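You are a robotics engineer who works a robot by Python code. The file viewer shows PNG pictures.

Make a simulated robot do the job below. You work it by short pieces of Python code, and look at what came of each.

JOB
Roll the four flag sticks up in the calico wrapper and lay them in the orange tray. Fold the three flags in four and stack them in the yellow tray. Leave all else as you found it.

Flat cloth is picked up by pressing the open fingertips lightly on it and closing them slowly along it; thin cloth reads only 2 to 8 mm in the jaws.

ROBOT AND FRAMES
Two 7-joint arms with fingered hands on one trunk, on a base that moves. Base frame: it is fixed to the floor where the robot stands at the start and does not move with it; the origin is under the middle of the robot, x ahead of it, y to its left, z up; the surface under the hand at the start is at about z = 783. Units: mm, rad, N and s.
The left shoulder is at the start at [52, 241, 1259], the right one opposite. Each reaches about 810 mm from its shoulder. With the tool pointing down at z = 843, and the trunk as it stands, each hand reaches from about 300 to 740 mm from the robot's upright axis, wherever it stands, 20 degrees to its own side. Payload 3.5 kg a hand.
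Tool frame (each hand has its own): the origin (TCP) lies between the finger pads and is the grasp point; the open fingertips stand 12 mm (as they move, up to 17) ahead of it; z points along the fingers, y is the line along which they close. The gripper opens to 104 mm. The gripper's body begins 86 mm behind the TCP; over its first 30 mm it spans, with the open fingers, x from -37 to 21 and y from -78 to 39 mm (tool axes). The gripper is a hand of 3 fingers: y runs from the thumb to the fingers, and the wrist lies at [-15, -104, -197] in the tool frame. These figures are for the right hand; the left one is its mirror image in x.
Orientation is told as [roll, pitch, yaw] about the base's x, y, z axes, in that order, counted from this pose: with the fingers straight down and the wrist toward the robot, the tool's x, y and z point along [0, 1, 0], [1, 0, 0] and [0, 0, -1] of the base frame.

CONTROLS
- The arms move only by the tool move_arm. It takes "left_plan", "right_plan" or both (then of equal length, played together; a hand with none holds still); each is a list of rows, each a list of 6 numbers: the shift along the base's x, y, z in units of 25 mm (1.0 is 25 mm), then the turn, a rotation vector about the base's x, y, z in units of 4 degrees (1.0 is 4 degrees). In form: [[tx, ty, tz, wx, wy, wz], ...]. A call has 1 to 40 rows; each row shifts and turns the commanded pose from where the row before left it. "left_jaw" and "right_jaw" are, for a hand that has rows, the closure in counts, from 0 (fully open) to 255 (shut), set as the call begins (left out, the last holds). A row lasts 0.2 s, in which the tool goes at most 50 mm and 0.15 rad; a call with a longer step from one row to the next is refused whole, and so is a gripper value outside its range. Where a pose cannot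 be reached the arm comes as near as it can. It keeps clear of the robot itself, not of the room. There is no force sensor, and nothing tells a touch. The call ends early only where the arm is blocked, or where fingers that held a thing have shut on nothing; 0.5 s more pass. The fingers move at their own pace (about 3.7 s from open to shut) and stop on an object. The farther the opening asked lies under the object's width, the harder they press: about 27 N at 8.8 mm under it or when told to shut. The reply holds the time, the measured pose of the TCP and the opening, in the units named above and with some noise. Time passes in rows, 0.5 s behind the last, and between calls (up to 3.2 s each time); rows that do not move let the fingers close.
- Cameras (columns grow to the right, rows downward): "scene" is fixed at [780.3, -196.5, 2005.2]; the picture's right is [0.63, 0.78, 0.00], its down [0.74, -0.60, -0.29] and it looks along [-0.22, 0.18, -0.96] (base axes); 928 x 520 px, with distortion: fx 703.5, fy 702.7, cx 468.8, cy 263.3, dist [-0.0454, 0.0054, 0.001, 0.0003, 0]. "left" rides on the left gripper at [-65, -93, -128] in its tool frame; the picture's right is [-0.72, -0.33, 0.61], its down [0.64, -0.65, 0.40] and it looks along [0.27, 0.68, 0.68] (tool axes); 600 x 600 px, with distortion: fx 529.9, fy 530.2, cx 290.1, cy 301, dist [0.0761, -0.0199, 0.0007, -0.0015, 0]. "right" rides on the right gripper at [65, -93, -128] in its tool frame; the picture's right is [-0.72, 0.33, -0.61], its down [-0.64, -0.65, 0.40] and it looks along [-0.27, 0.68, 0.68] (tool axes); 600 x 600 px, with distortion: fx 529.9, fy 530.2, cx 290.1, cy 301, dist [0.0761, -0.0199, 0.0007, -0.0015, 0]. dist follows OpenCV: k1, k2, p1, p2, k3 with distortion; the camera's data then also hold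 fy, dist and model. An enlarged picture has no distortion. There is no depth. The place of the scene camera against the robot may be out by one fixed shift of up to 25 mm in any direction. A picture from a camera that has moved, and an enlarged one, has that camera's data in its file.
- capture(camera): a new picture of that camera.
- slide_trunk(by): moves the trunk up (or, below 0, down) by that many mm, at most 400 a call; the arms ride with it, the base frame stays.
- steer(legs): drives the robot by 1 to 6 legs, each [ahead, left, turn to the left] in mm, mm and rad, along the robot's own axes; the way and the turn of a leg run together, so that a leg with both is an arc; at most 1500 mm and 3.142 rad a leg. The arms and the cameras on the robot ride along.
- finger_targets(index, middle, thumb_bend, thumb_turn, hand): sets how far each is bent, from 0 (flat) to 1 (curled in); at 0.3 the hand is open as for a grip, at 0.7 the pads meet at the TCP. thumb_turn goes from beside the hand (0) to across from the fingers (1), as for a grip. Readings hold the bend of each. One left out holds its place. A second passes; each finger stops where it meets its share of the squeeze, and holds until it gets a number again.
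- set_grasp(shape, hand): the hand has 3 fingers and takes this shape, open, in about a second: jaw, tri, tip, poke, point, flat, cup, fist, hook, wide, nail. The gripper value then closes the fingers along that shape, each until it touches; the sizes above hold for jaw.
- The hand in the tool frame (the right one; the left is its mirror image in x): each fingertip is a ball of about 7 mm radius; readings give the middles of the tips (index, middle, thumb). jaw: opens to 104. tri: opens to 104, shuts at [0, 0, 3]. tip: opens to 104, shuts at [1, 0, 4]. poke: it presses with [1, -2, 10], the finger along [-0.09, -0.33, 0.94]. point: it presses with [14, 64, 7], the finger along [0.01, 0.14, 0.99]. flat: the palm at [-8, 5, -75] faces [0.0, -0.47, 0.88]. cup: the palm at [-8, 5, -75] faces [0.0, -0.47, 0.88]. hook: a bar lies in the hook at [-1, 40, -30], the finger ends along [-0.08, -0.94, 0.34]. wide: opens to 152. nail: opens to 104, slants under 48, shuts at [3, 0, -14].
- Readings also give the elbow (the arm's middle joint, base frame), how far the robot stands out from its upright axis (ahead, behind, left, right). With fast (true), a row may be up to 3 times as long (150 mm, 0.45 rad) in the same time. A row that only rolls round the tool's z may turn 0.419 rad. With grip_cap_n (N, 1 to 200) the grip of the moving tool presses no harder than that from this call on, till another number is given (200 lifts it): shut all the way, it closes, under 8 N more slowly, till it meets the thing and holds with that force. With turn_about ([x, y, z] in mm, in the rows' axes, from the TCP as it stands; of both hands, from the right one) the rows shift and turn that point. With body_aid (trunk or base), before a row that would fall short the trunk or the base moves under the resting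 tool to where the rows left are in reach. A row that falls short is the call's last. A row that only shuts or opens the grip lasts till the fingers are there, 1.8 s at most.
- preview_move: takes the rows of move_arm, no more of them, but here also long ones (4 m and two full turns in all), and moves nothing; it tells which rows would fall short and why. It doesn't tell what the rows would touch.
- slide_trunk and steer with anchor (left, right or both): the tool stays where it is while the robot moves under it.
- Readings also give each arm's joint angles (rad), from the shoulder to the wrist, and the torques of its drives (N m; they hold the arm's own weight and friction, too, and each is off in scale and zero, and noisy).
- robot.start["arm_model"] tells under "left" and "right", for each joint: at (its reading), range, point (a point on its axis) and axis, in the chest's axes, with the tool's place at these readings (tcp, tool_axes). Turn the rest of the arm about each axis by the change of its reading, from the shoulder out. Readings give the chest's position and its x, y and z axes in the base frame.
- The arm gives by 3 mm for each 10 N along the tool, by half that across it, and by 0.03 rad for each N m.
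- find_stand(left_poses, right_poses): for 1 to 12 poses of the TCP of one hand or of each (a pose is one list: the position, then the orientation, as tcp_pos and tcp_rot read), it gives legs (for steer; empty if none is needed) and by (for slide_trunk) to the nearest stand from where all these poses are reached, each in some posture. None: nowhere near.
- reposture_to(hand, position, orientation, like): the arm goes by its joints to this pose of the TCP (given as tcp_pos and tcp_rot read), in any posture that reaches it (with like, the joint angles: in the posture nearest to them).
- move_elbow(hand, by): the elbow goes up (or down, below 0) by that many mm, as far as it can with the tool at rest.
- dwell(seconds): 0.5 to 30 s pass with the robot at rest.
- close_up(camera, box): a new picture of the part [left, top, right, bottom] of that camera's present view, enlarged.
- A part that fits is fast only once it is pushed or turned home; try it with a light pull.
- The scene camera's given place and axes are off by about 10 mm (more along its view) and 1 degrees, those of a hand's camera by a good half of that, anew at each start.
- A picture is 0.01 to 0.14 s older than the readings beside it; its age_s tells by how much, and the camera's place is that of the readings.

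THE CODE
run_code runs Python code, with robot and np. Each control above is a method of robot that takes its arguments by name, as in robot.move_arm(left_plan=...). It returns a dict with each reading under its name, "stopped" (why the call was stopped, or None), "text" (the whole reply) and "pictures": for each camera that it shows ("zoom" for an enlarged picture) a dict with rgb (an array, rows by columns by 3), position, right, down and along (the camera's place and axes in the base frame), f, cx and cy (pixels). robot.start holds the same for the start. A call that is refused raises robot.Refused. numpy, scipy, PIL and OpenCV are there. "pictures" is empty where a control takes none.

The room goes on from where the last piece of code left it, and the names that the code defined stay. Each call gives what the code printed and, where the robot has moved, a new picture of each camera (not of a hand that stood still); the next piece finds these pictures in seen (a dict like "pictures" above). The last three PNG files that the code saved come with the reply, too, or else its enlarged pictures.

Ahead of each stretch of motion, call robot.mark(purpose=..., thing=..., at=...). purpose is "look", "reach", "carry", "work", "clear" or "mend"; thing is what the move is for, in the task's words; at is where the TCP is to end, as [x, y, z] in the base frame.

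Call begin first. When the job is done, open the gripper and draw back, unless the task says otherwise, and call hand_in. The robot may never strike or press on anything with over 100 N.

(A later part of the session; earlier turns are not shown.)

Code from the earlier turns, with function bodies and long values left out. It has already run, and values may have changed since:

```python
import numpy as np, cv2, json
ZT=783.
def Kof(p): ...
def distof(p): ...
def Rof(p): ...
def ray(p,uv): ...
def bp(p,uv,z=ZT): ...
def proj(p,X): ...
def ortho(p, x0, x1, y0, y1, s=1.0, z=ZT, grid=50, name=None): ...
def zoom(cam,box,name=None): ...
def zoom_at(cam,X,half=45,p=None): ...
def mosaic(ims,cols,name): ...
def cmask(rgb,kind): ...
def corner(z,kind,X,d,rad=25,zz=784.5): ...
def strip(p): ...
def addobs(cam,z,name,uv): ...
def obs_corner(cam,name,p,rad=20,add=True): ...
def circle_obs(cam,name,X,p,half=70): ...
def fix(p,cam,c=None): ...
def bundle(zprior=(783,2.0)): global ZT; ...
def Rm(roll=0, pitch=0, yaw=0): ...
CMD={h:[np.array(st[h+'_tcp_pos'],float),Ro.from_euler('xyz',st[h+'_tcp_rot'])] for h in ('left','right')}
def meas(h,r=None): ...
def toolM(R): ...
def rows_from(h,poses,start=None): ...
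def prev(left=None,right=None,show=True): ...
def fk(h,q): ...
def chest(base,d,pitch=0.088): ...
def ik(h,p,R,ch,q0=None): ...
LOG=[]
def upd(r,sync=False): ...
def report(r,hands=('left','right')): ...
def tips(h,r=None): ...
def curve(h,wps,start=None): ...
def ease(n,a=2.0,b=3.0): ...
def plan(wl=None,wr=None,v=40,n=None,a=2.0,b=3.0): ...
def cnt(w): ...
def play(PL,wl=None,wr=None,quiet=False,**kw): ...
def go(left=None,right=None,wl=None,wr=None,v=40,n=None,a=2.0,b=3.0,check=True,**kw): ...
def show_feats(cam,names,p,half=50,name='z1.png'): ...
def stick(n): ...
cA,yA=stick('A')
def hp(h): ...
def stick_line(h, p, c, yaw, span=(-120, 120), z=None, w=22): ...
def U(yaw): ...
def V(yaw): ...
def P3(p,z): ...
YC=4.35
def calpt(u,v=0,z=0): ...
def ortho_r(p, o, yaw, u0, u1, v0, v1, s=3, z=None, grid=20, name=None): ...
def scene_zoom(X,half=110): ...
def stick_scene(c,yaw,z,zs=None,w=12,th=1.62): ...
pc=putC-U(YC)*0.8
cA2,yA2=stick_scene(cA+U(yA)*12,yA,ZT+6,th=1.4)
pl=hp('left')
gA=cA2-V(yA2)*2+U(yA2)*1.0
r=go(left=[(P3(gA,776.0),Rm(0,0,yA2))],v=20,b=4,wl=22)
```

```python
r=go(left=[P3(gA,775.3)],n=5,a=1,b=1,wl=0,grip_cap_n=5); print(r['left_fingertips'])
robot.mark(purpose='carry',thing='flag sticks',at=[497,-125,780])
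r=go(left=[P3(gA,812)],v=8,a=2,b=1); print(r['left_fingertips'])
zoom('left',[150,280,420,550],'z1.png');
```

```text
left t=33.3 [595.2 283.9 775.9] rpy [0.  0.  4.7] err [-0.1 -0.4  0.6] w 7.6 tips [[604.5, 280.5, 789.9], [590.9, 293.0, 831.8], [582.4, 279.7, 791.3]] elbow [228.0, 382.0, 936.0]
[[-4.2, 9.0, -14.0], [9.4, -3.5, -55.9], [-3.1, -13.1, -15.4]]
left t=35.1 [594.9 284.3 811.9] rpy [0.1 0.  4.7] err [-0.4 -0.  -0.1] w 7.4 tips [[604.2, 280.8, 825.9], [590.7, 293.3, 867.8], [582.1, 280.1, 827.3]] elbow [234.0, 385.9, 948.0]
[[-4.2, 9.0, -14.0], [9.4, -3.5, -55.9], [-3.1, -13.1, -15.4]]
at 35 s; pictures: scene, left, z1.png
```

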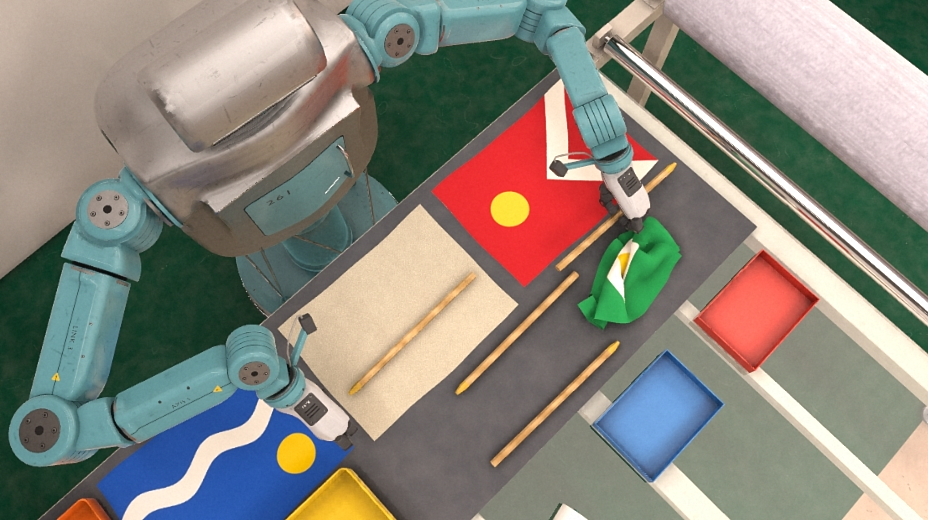

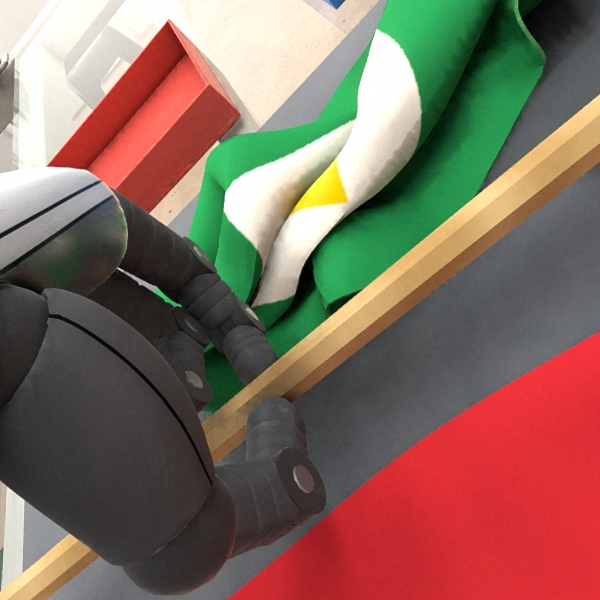

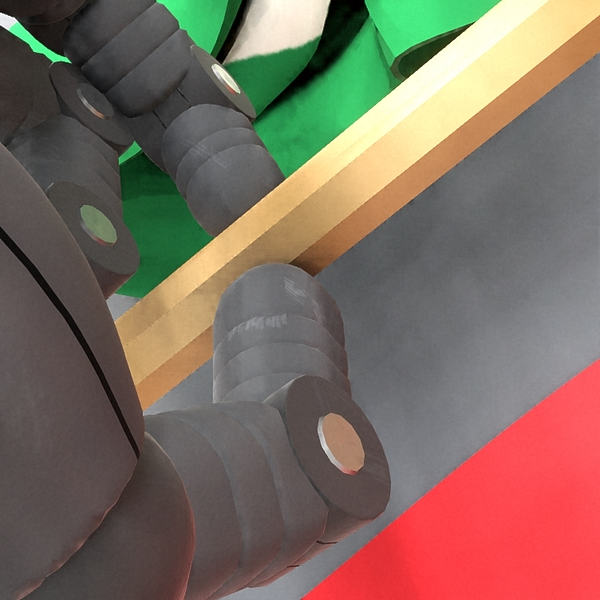

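```python
cC2,yC2=stick_scene(calpt(171),YC,ZT+7.5)
hA,yhA=stick_scene(gA-U(yA2)*2,yA2,826,th=1.4)
p,R=meas('left'); off=hA-p; print(off,yhA-R.as_euler('xyz',degrees=True)[2])
tgt=cC2-U(yC2)*13.3
robot.mark(purpose='carry',thing='flag sticks',at=[float(tgt[0]),float(tgt[1]),791])
yw=yA2+(yC2-yhA)
pa=tgt-off
r=go(left=[(P3(gA+[-45,-150,0],820),Rm(0,0,yw)),(P3(pa,803),Rm(0,0,yw))],v=32,a=3,b=4)
zs=scene_zoom(calpt(150,0,785),110)
ortho_r(zs,calpt(0),YC,110,210,-180,180,4,z=ZT+7.5,name='z1.png');
```

```text
stick: du -1.0 dv -1.0 len 302 yaw 5.66 n 273 w 13.9 [ 523.9 -124.8  790.9]
stick: du 1.2 dv 1.0 len 302 yaw 2.63 n 211 w 12.8 [594.4 285.3 826. ]
[-0.47499421  0.98803195 14.1       ] -2.07198020371549
left t=38.8 [ 510.7 -127.1  802.8] rpy [0.1 0.1 7.3] err [-0.4  0.  -0.2] w 7.4 tips [[520.2, -130.2, 816.8], [506.2, -118.3, 858.7], [498.1, -131.9, 818.2]] elbow [450.0, 146.0, 947.0]
at 39 s; pictures: scene, left, z1.png
```

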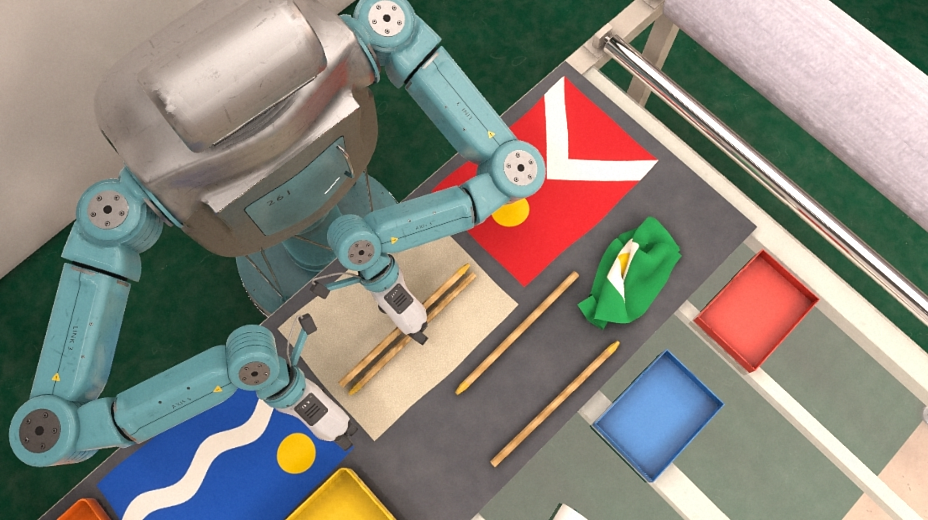

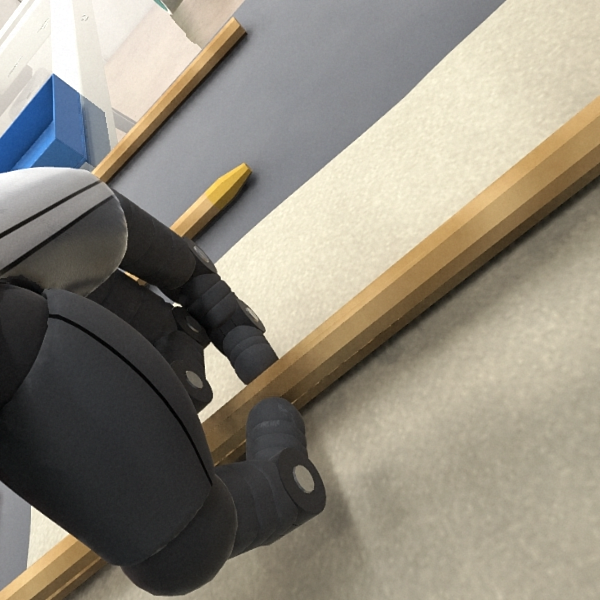

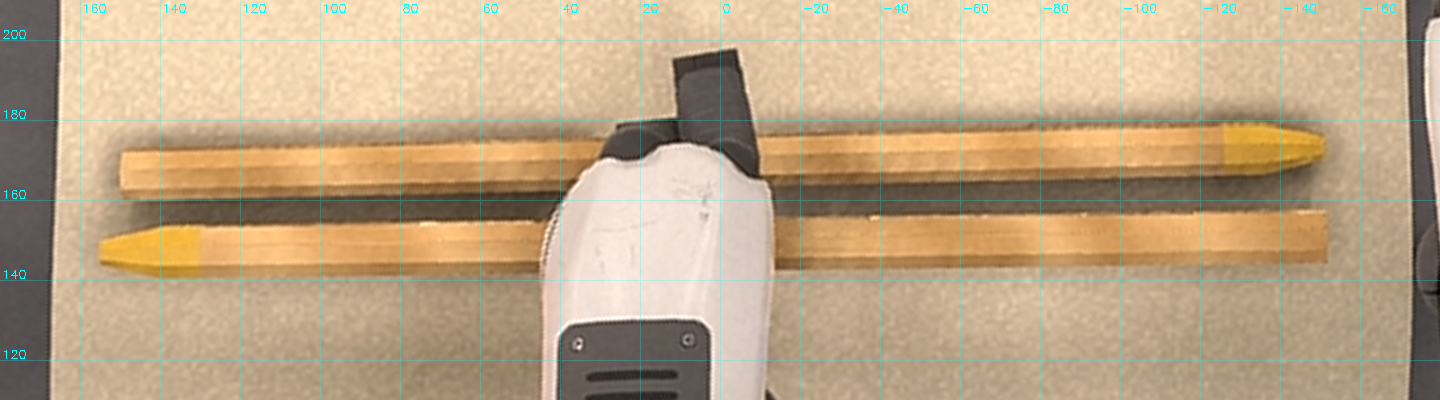

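```python
pa2=pa+U(yC2)*1.8; Ra=Rm(0,0,yw+0.5)
r=go(left=[(P3(pa2,791.5),Ra)],v=8,b=2)
r=go(left=[P3(pa2,791.5)],n=4,a=1,b=1,wl=23); print(r['left_fingertips'])
zs=scene_zoom(calpt(150,0,785),110)
ortho_r(zs,calpt(0),YC,110,210,-180,180,4,z=ZT+7.5,name='z1.png');
```

```text
left t=39.5 [ 512.6 -126.8  791.7] rpy [0.1 0.1 7.9] err [-0.3  0.2  0.2] w 7.4 tips [[522.1, -129.7, 805.7], [508.0, -118.1, 847.6], [500.1, -131.7, 807.1]] elbow [453.0, 148.0, 956.0]
left t=41.3 [ 512.7 -126.8  791.6] rpy [0.  0.1 7.8] err [-0.2  0.2  0.1] w 22.8 tips [[531.5, -127.6, 805.6], [508.0, -117.5, 838.7], [492.5, -131.6, 806.4]] elbow [453.0, 148.0, 956.0]
[[-3.3, 18.5, -14.0], [9.9, -3.5, -47.1], [-2.0, -20.7, -14.8]]
at 41 s; pictures: scene, left, z1.png
```

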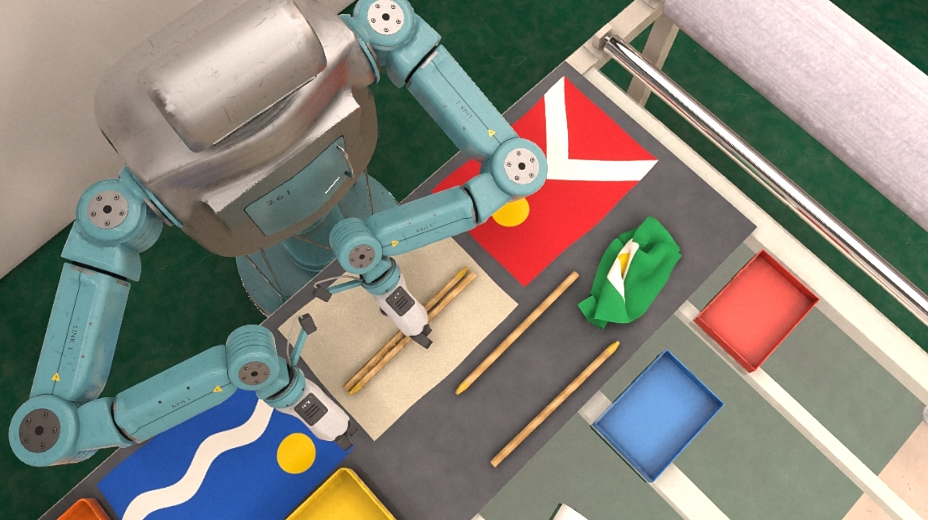

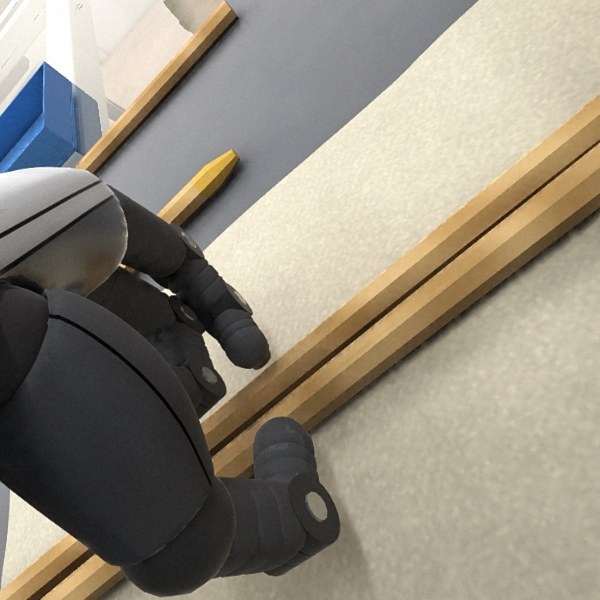

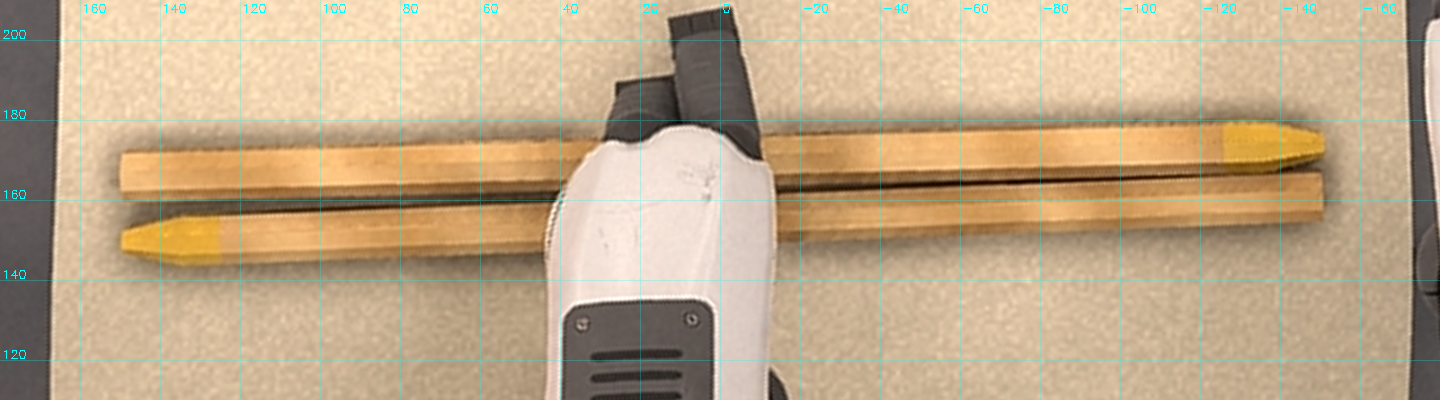

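```python
def pick_stick(n):
    c,y=stick(n); g=c+V(y)*3+U(y)*1.3
    robot.mark(purpose='reach',thing='flag sticks',at=[float(g[0]),float(g[1]),776])
    p0=CMD['left'][0]
    r=go(left=[(P3(p0+(g-p0)*0.12,815),CMD['left'][1]),(P3(p0+(g-p0)*0.9,812),Rm(0,0,y)),(P3(g,795),Rm(0,0,y)),(P3(g,775.8),Rm(0,0,y))],v=36,b=6)
    print(stick_line('left',hp('left'),g,y,w=14)[:6])
    r=go(left=[P3(g,775.3)],n=5,a=1,b=1,wl=0,grip_cap_n=5); print(r['left_fingertips'])
    robot.mark(purpose='carry',thing='flag sticks',at=[497,-125,791])
    r=go(left=[P3(g,808)],v=8,a=2,b=1); print(r['left_fingertips'])
    h,yh=stick_scene(c,y,822,th=1.4,w=14)
    return g,y,h-meas('left')[0],yh-y
gB,yB,offB,dyB=pick_stick('B'); print(offB,dyB)
```

```text
left t=43.9 [639.6  23.9 776.2] rpy [0.  0.1 5.8] err [0.7 0.  0.4] w 23.0 tips [[658.4, 22.5, 790.2], [635.2, 33.4, 823.3], [619.2, 19.8, 791.0]] elbow [415.0, 280.0, 995.0]
[(-90, -6.5, 9.8, 1.6), (-80, -6.5, 9.8, 1.6), (-70, -6.5, 9.8, 1.6), (-60, -6.5, 9.8, 1.6), (-50, -6.5, 9.8, 1.6), (-40, -6.8, 9.5, 1.4)]
left t=45.9 [639.8  23.4 776.4] rpy [0.  0.  5.3] err [ 0.9 -0.5  1.1] w 6.8 tips [[649.1, 21.1, 790.9], [635.6, 32.0, 833.6], [627.5, 19.6, 791.4]] elbow [415.0, 281.0, 995.0]
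[[-3.1, 9.1, -14.5], [9.0, -3.4, -57.2], [-2.7, -12.6, -15.0]]
left t=47.4 [639.   23.7 807.7] rpy [-0.   0.1  5.3] err [ 0.1 -0.2 -0.3] w 6.6 tips [[648.3, 21.2, 820.8], [634.9, 32.4, 864.9], [626.7, 19.9, 822.7]] elbow [416.0, 283.0, 1008.0]
[[-3.3, 9.0, -13.1], [9.0, -3.4, -57.2], [-2.7, -12.6, -15.0]]
stick: du -0.4 dv -4.0 len 304 yaw 4.67 n 235 w 12.7 [637.9  16.7 822. ]
[-1.13095469 -6.95151176 14.3       ] -0.8477355695686599
at 47 s; pictures: scene, left, 139_zoom.png
```

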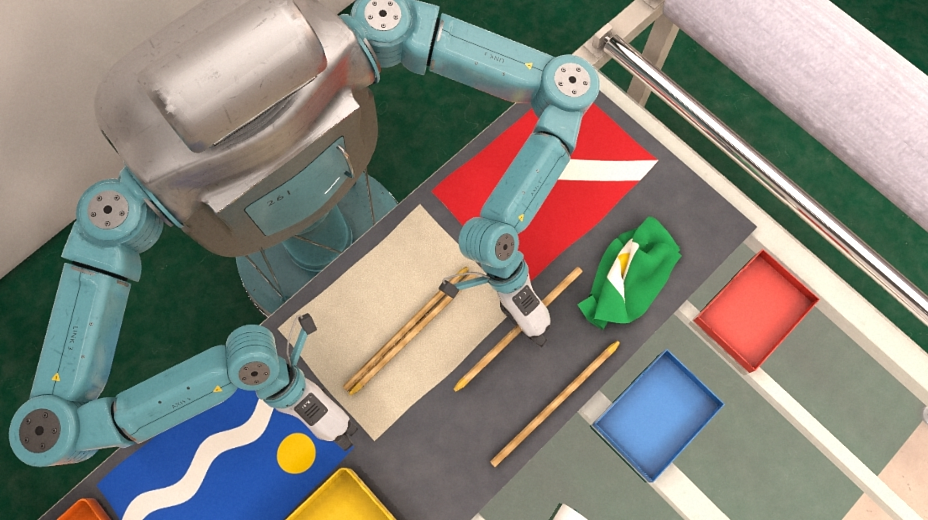

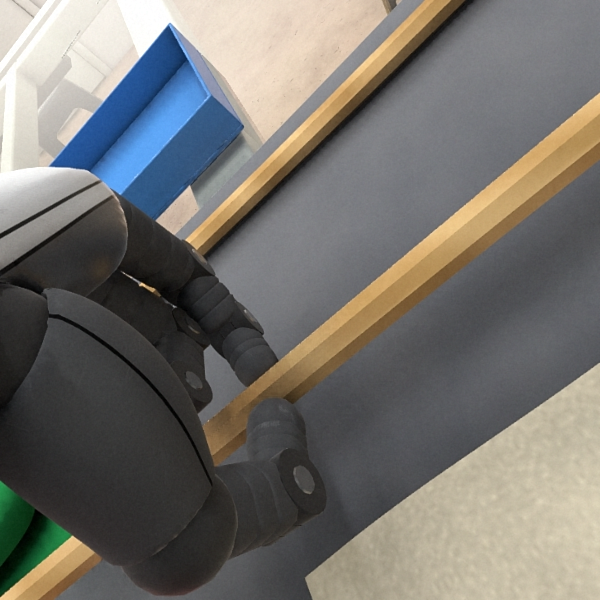

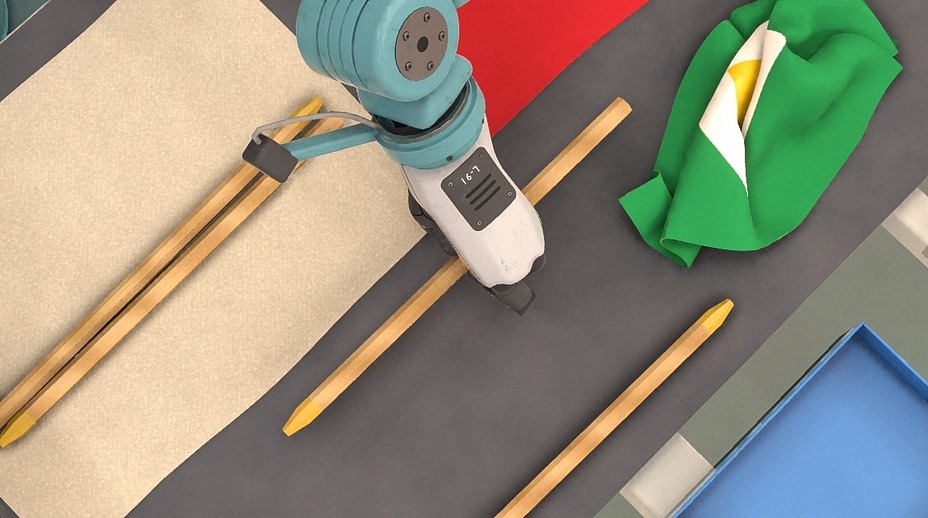

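```python
tgt=calpt(142.6,-0.5); ywB=6.3-dyB
pb=tgt-offB
robot.mark(purpose='carry',thing='flag sticks',at=[float(pb[0]),float(pb[1]),791])
r=go(left=[(P3((gB+pb)/2,814),Rm(0,0,ywB)),(P3(pb+[3,3,0],803),Rm(0,0,ywB)),(P3(pb,791.5),Rm(0,0,ywB))],v=30,a=3,b=6)
zs=scene_zoom(calpt(150,0,785),110)
a=ortho_r(zs,calpt(0),YC,120,190,-180,180,4,z=ZT+7.5); b=ortho_r(zs,calpt(0),YC,120,190,-180,180,4,z=805.5)
mosaic([a,b],1,'z1.png')
```

```text
left t=50.1 [ 498.1 -119.6  791.5] rpy [0. 0. 7.] err [ 0.4 -0.1  0. ] w 7.2 tips [[507.3, -122.6, 805.9], [493.8, -110.2, 848.6], [485.9, -123.8, 806.5]] elbow [466.0, 152.0, 1003.0]
at 50 s; pictures: scene, left, z1.png
```

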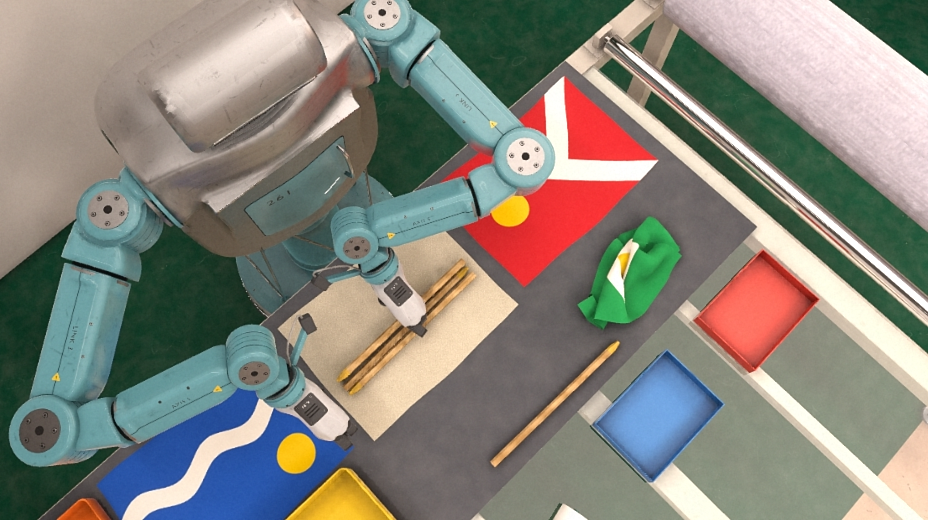

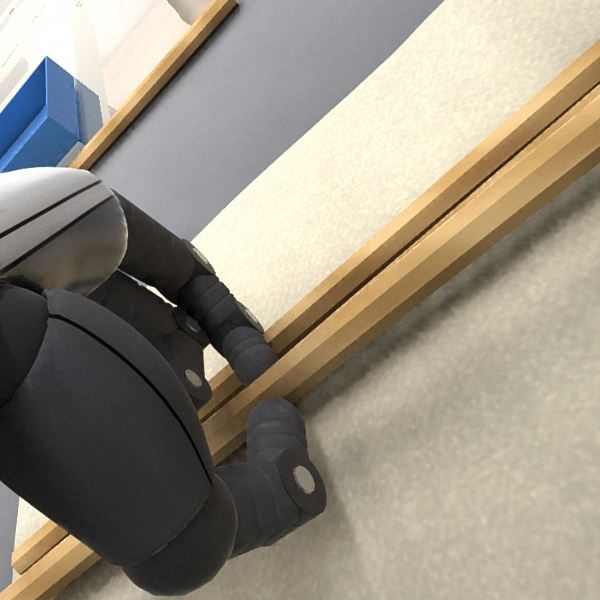

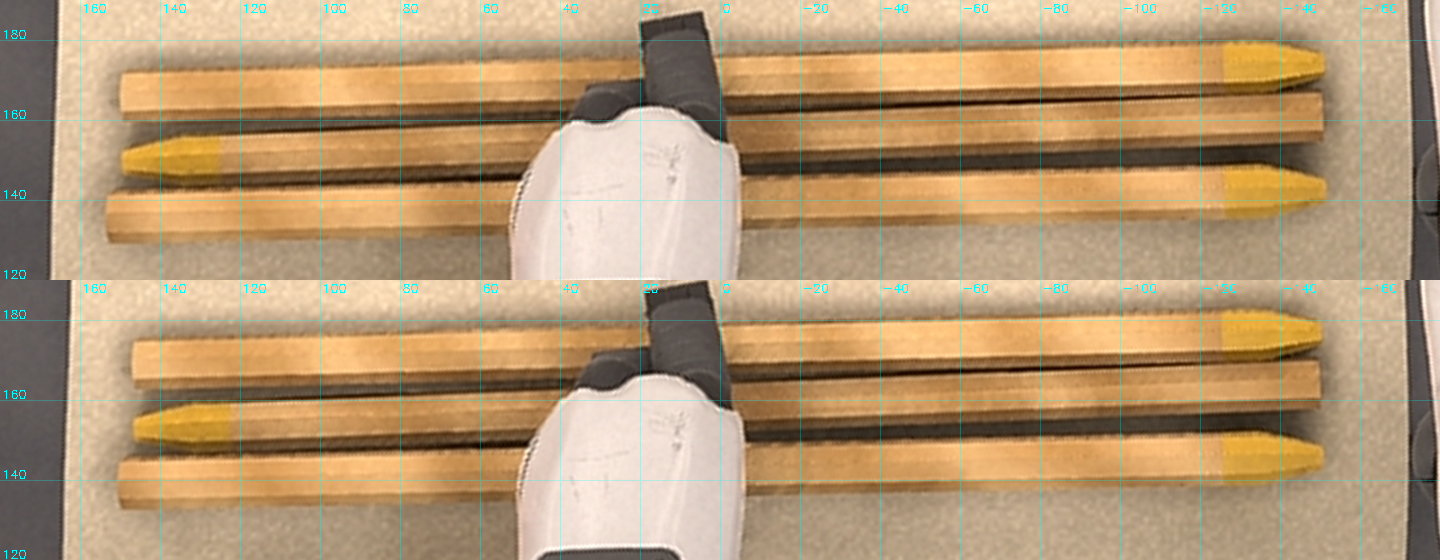

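```python
r=go(left=[(P3(pb-U(YC)*0.3,791.2),Rm(0,0,ywB+0.4))],n=4,a=1,b=1,wl=23)
gD,yD,offD,dyD=pick_stick('D'); print(offD,dyD)
zs=scene_zoom(calpt(150,0,785),110)
ortho_r(zs,calpt(0),YC,110,200,-180,180,4,z=ZT+7.5,name='z1.png');
```

```text
left t=51.4 [ 498.  -119.8  791.6] rpy [0.  0.  7.5] err [ 0.6 -0.3  0.4] w 22.4 tips [[516.2, -119.2, 805.9], [493.7, -111.9, 839.3], [479.4, -124.9, 806.7]] elbow [466.0, 151.0, 1002.0]
left t=54.6 [773.2 -10.6 776.4] rpy [0.1 0.1 3.7] err [ 0.3 -0.2  0.6] w 22.6 tips [[791.4, -11.2, 790.7], [768.3, -2.1, 822.6], [754.3, -14.5, 791.5]] elbow [463.0, 183.0, 1016.0]
[(-100, -6.2, 10.0, 1.9), (-90, -6.2, 10.0, 1.9), (-80, -6.2, 10.0, 1.9), (-70, -6.2, 10.0, 1.9), (-60, -6.2, 10.0, 1.9), (-50, -6.5, 10.0, 1.8)]
left t=56.7 [773.2 -10.6 776.2] rpy [0.  0.1 3.7] err [ 0.3 -0.2  0.9] w 7.6 tips [[783.4, -12.7, 789.7], [769.9, -2.9, 831.8], [760.5, -15.2, 791.4]] elbow [463.0, 183.0, 1016.0]
[[-2.8, 10.0, -13.5], [7.9, -2.9, -55.6], [-3.8, -13.0, -15.2]]
left t=58.2 [772.9 -10.4 808.2] rpy [0.1 0.1 3.7] err [-0.   0.   0.2] w 7.6 tips [[783.1, -12.6, 821.7], [769.6, -2.8, 863.8], [760.2, -15.1, 823.4]] elbow [464.0, 187.0, 1031.0]
[[-2.8, 10.0, -13.5], [7.9, -2.9, -55.6], [-3.8, -13.0, -15.2]]
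stick: du -0.4 dv 4.5 len 303 yaw 3.14 n 237 w 12.5 [771.1  -9.  822. ]
[-1.77259694  1.38621405 13.8       ] -0.41422760021426486
at 58 s; pictures: scene, left, z1.png
```

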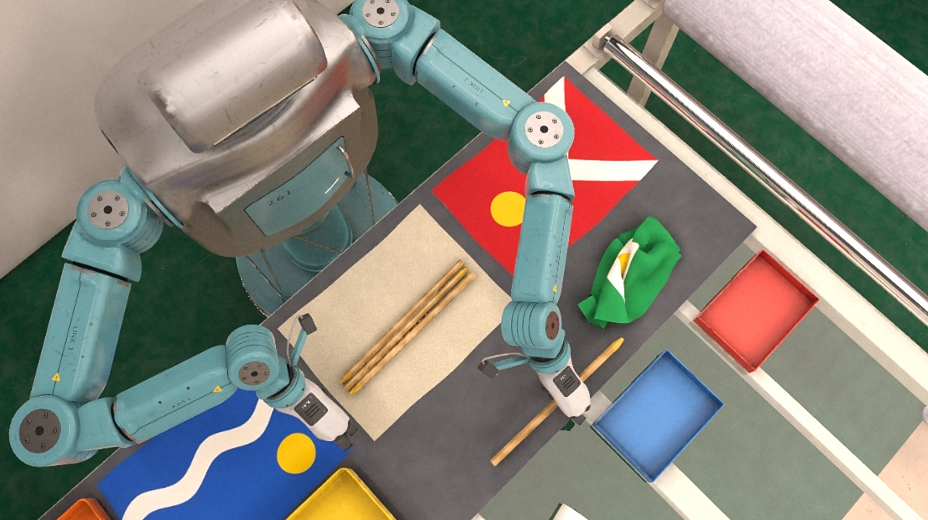

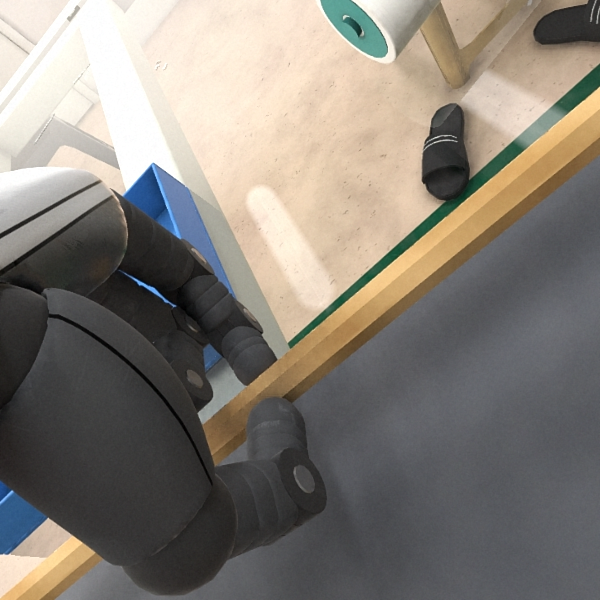

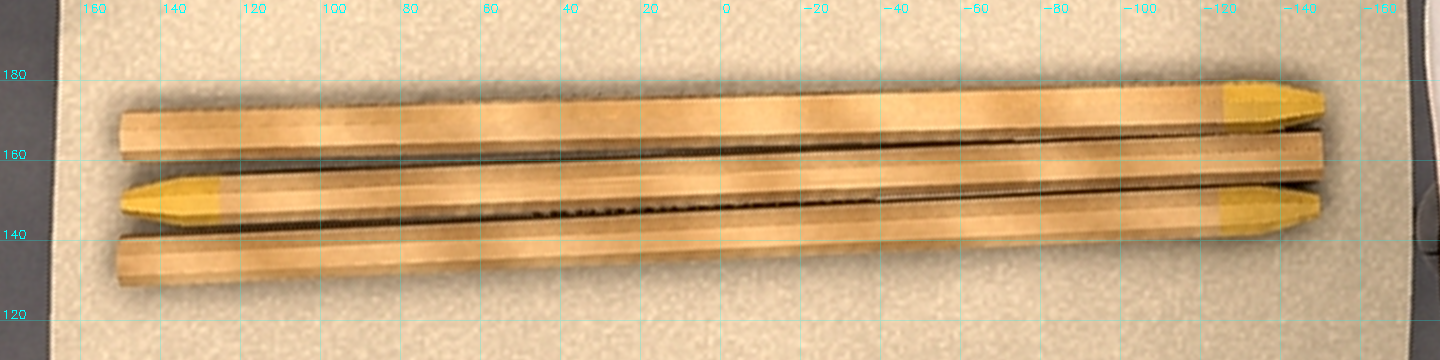

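```python
tgt=calpt(162.5,-0.5); ywD=6.1-dyD
pd_=tgt-offD
robot.mark(purpose='carry',thing='flag sticks',at=[float(pd_[0]),float(pd_[1]),790])
r=go(left=[(P3((gD+pd_)/2,816),Rm(0,0,ywD)),(P3(pd_+[4,2,0],803),Rm(0,0,ywD)),(P3(pd_,790.0),Rm(0,0,ywD))],v=32,a=3,b=6)
zs=scene_zoom(calpt(150,0,785),110)
a=ortho_r(zs,calpt(0),YC,120,190,-180,180,4,z=ZT+7.5); b=ortho_r(zs,calpt(0),YC,120,190,-180,180,4,z=804)
mosaic([a,b],1,'z1.png')
```

```text
left t=61.4 [ 518.5 -126.7  790.1] rpy [-0.1  0.2  6.5] err [ 0.3 -0.4  0.1] w 7.6 tips [[528.8, -128.3, 803.6], [514.9, -119.0, 845.7], [506.1, -131.9, 805.4]] elbow [468.0, 150.0, 1012.0]
at 61 s; pictures: scene, left, z1.png
```

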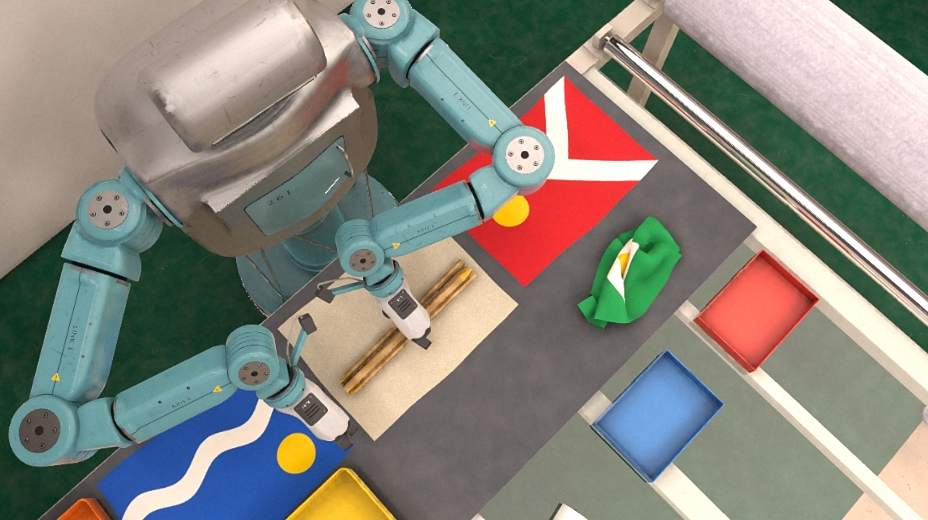

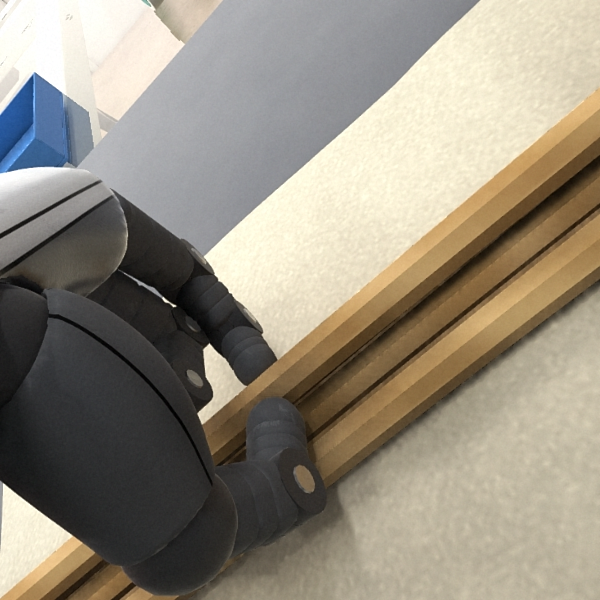

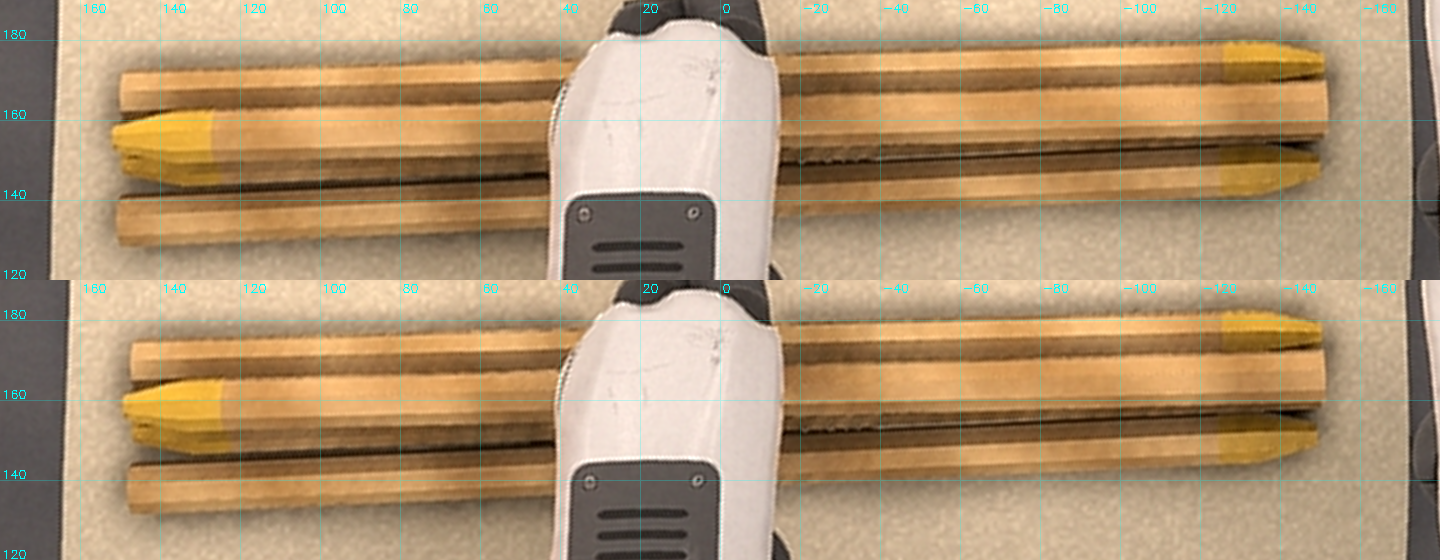

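```python
r=go(left=[P3(pd_,790.0)],n=4,a=1,b=1,wl=23)
robot.mark(purpose='clear',thing='flag sticks',at=[float(pd_[0]),float(pd_[1]),900])
r=robot.slide_trunk(by=110); upd(r,True); report(r); print(r['chest position'],r['chest axes'])
r=robot.set_grasp(shape='jaw',hand='left'); upd(r)
W0=36; uP=260-6-(W0/2+7)
gl=calpt(uP,95); gr=calpt(uP,-95)
robot.mark(purpose='reach',thing='calico wrapper',at=[float(gl[0]),float(gl[1]),795])
r=go(left=[(P3(gl,812),Rm(0,0,YC))],right=[(P3(gr,812),Rm(0,0,YC))],n=11,wl=W0,wr=W0,grip_cap_n=200)
print(r['left_fingertips'],r['right_fingertips'])
a=ortho_r(fix(hp('left'),'left'),calpt(0),YC,120,290,-60,180,3,z=ZT+1.5); b=ortho_r(fix(hp('right'),'right'),calpt(0),YC,120,290,-180,60,3,z=ZT+1.5)
mosaic([a,b],2,'z1.png')
```

```text
left t=63.2 [ 518.7 -126.5  790.3] rpy [-0.1  0.2  6.5] err [ 0.5 -0.2  0.3] w 22.6 tips [[537.8, -125.4, 802.9], [514.3, -118.2, 836.9], [499.2, -130.5, 805.1]] elbow [468.0, 151.0, 1012.0]
left t=65.2 [ 519.3 -126.4  899.4] rpy [-0.  -0.1  6.5] err [0. 0. 0.] w 22.6 tips [[538.3, -125.4, 912.1], [514.7, -118.3, 946.0], [499.7, -130.4, 914.1]] elbow [379.0, 138.0, 1001.0]
right t=65.2 [ 574.1 -310.7  959.6] rpy [-0.1  0.   4.4] err [0. 0. 0.] w 16.4 tips [[590.8, -303.5, 955.0], [590.8, -320.1, 955.5], [555.9, -311.3, 956.1]] elbow [348.0, -567.0, 1063.0]
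[119.2, -130.0, 1175.7] [[0.9877, 0.0311, -0.1533], [-0.0315, 0.9995, 0.0], [0.1533, 0.0048, 0.9882]]
left t=68.9 [574.7 -24.  812.4] rpy [-0.1  0.   4.2] err [-0.8  0.6  0.4] w 36.8 tips [[599.5, -27.8, 808.0], [598.5, -11.6, 808.6], [549.1, -25.9, 809.5]] elbow [352.0, 237.0, 1008.0]
right t=68.9 [ 589.5 -213.5  811.9] rpy [-0.1  0.   4.5] err [-0.4  0.6 -0.1] w 33.8 tips [[613.8, -205.2, 807.4], [615.3, -222.9, 807.7], [563.5, -216.2, 809.5]] elbow [356.0, -483.0, 986.0]
[[-5.6, 24.5, 4.4], [10.6, 24.6, 3.8], [0.0, -25.7, 2.9]] [[6.4, 24.9, 4.5], [-11.4, 25.0, 4.2], [-0.6, -26.1, 2.4]]
at 69 s; pictures: scene, right, left, z1.png
```

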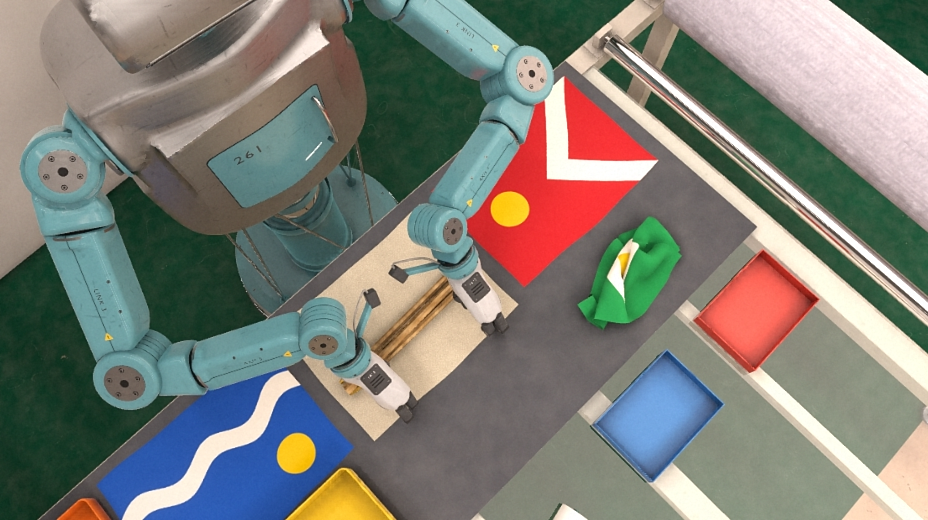

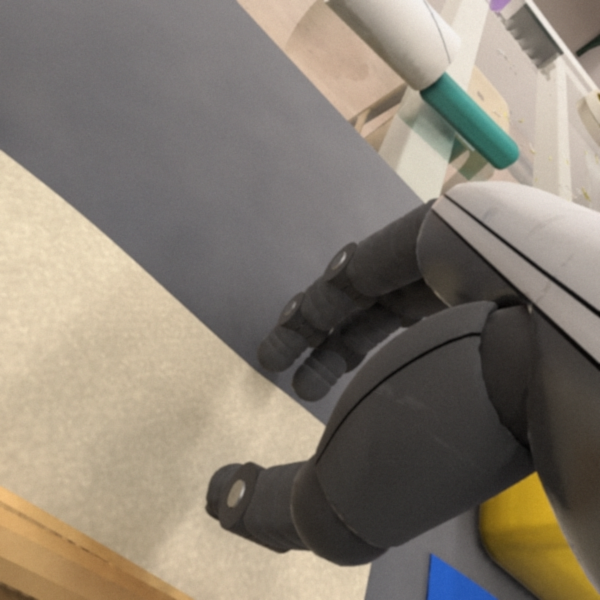

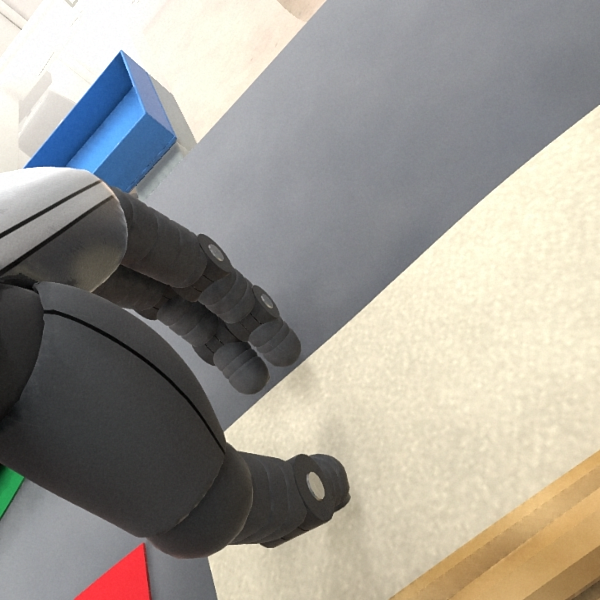

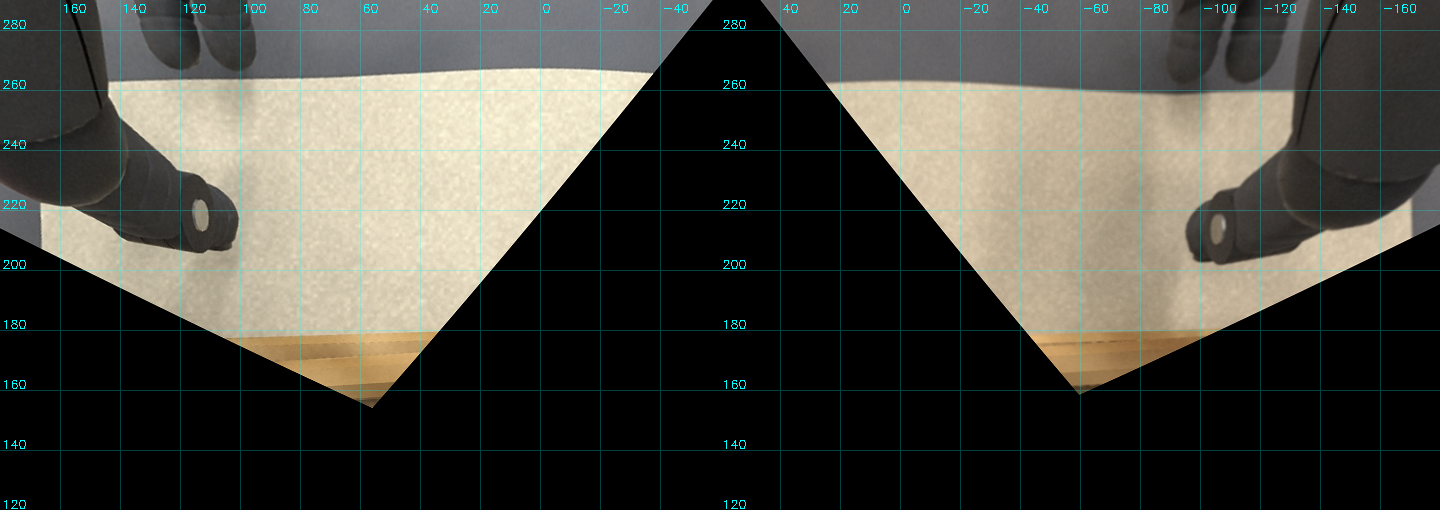

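```python
Rp=Rm(0,-1.7,YC)
r=go(left=[(P3(gl+U(YC)*1.5,793.8),Rp)],right=[(P3(gr+U(YC)*0.5,793.8),Rp)],v=7,b=2)
gl2=gl-U(YC)*14.5; gr2=gr-U(YC)*15.5
PL=plan([P3(gl2,793.8)],[P3(gr2,793.8)],n=5,a=0.5,b=0.5)
for h in PL: PL[h]+= [PL[h][-1]]*2
r=play(PL,wl=0,wr=0)
print(r['left_fingertips'],r['right_fingertips'])
z1=zoom('left',[150,250,450,550]); z2=zoom('right',[100,250,400,550]); mosaic([z1['rgb'],z2['rgb']],2,'z1.png')
```

```text
left t=70.1 [576.  -24.7 795.5] rpy [ 0.  -1.4  4.3] err [-1.  -0.2  1.7] w 36.8 tips [[600.9, -28.4, 791.7], [599.8, -12.3, 792.3], [550.4, -26.6, 792.0]] elbow [347.0, 235.0, 1000.0]
right t=70.1 [ 589.3 -214.1  795.4] rpy [ 0.  -1.4  4.4] err [-1.1 -0.1  1.6] w 35.0 tips [[613.7, -205.8, 791.5], [615.2, -223.5, 791.8], [564.0, -216.7, 792.0]] elbow [352.0, -485.0, 983.0]
left t=72.1 [559.4 -26.1 796.5] rpy [-0.1 -1.4  4.3] err [-1.6 -0.4  2.7] w 0.0 tips [[562.9, -32.2, 792.1], [559.8, -14.2, 793.2], [553.5, -26.6, 792.5]] elbow [341.0, 239.0, 997.0]
right t=72.1 [ 572.9 -214.5  796.2] rpy [ 0.1 -1.9  4.5] err [-1.5  0.8  2.4] w 0.0 tips [[573.4, -208.3, 792.9], [573.2, -225.3, 791.5], [565.5, -215.7, 790.4]] elbow [344.0, -491.0, 978.0]
[[-6.3, 2.9, 4.5], [11.8, 1.2, 3.3], [0.0, -6.0, 3.9]] [[6.1, 0.9, 3.3], [-10.8, -0.7, 4.7], [-0.6, -7.7, 5.5]]
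at 72 s; pictures: scene, right, left, z1.png
```

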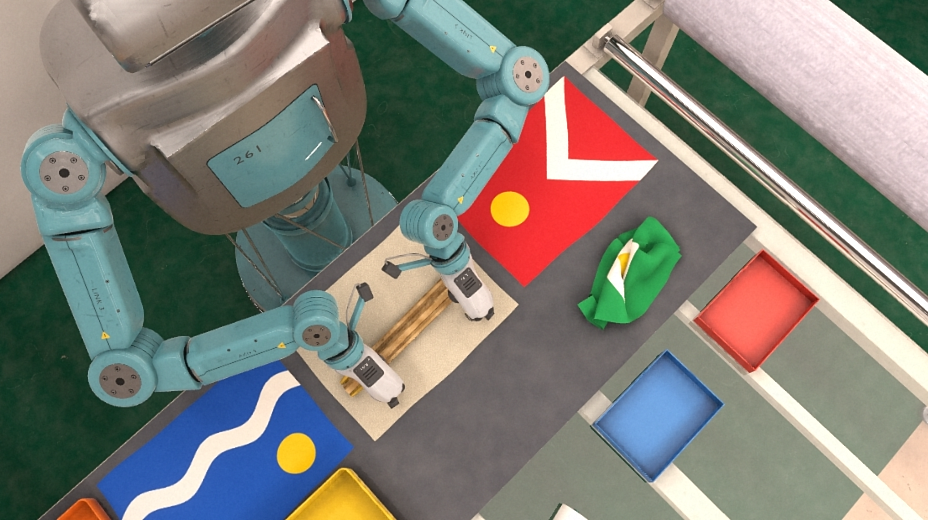

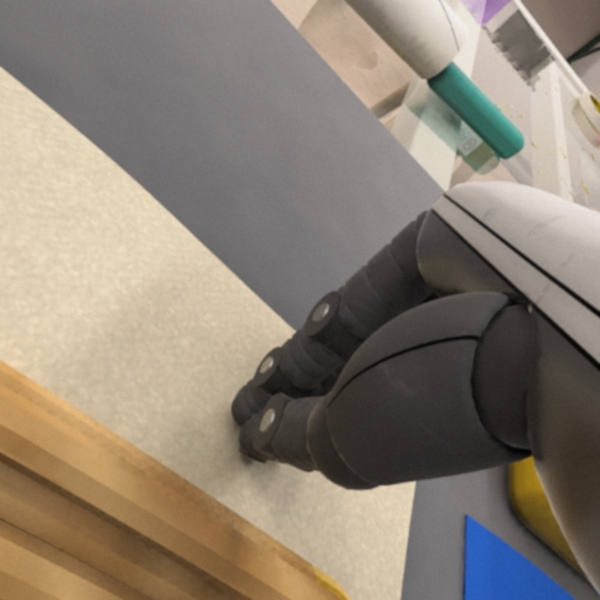

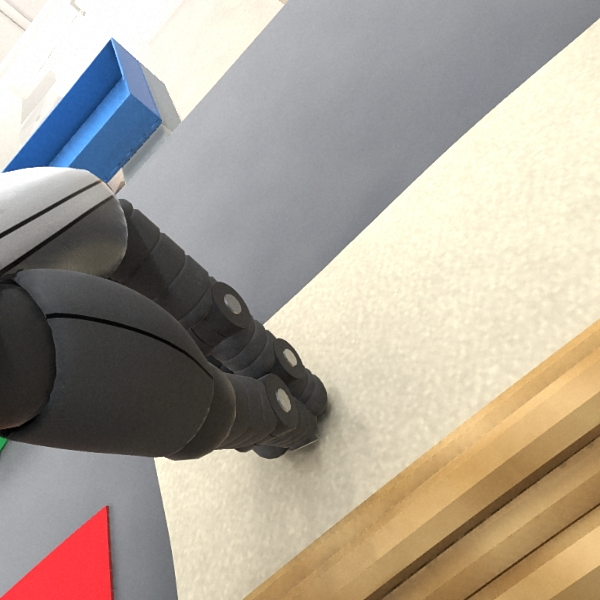

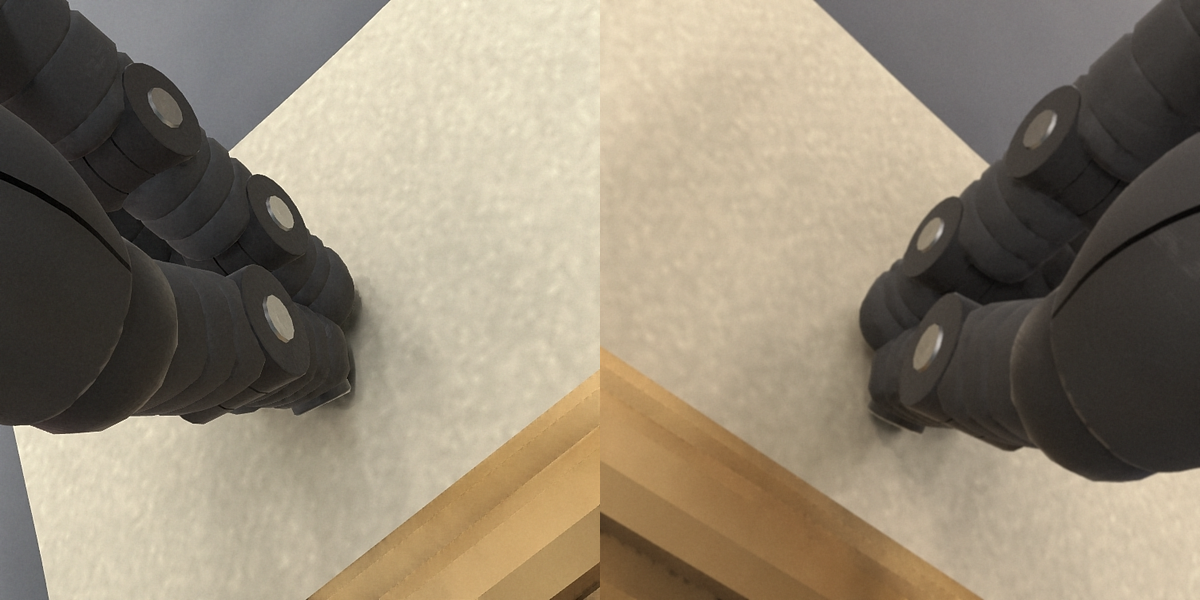

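```python
a=ortho_r(fix(hp('left'),'left'),calpt(0),YC,120,290,-60,180,3,z=ZT+1.5); b=ortho_r(fix(hp('right'),'right'),calpt(0),YC,120,290,-180,60,3,z=ZT+1.5)
mosaic([a,b],2,'z1.png')
z1=zoom('left',[240,370,350,480]); z2=zoom('right',[200,370,310,480])
def gam(im,g=0.55): return (255*(im/255.)**g).astype(np.uint8)
mosaic([gam(z1['rgb']),gam(z2['rgb'])],2,'z2.png')
zs=scene_zoom(calpt(130,0,785),130)
ortho_r(zs,calpt(0),YC,-20,290,-200,200,2.5,name='z3.png');
for l in LOG[-3:]: print(l['left_joint torques'],l['right_joint torques'],l['left_bend'],l['right_bend'])
```

```text
[15.72, 1.04, 6.12, 3.88, -0.68, 0.14, 0.07] [10.97, -0.16, 7.54, 4.54, -0.41, 0.26, 0.04] [0.57, 0.56, 0.55, 1.0] [0.56, 0.56, 0.57, 1.0]
[15.13, 0.72, 5.34, 3.23, -0.45, 0.2, 0.02] [9.49, -0.27, 6.2, 3.12, -0.13, 0.1, -0.04] [0.57, 0.56, 0.55, 1.0] [0.56, 0.56, 0.57, 1.0]
[14.06, 1.27, 5.06, 2.45, -0.75, 0.06, 0.0] [9.65, 0.54, 6.6, 3.05, -0.45, 0.15, 0.0] [0.69, 0.71, 0.7, 1.0] [0.7, 0.71, 0.7, 1.0]
at 76 s; pictures: z1.png, z2.png, z3.png
```

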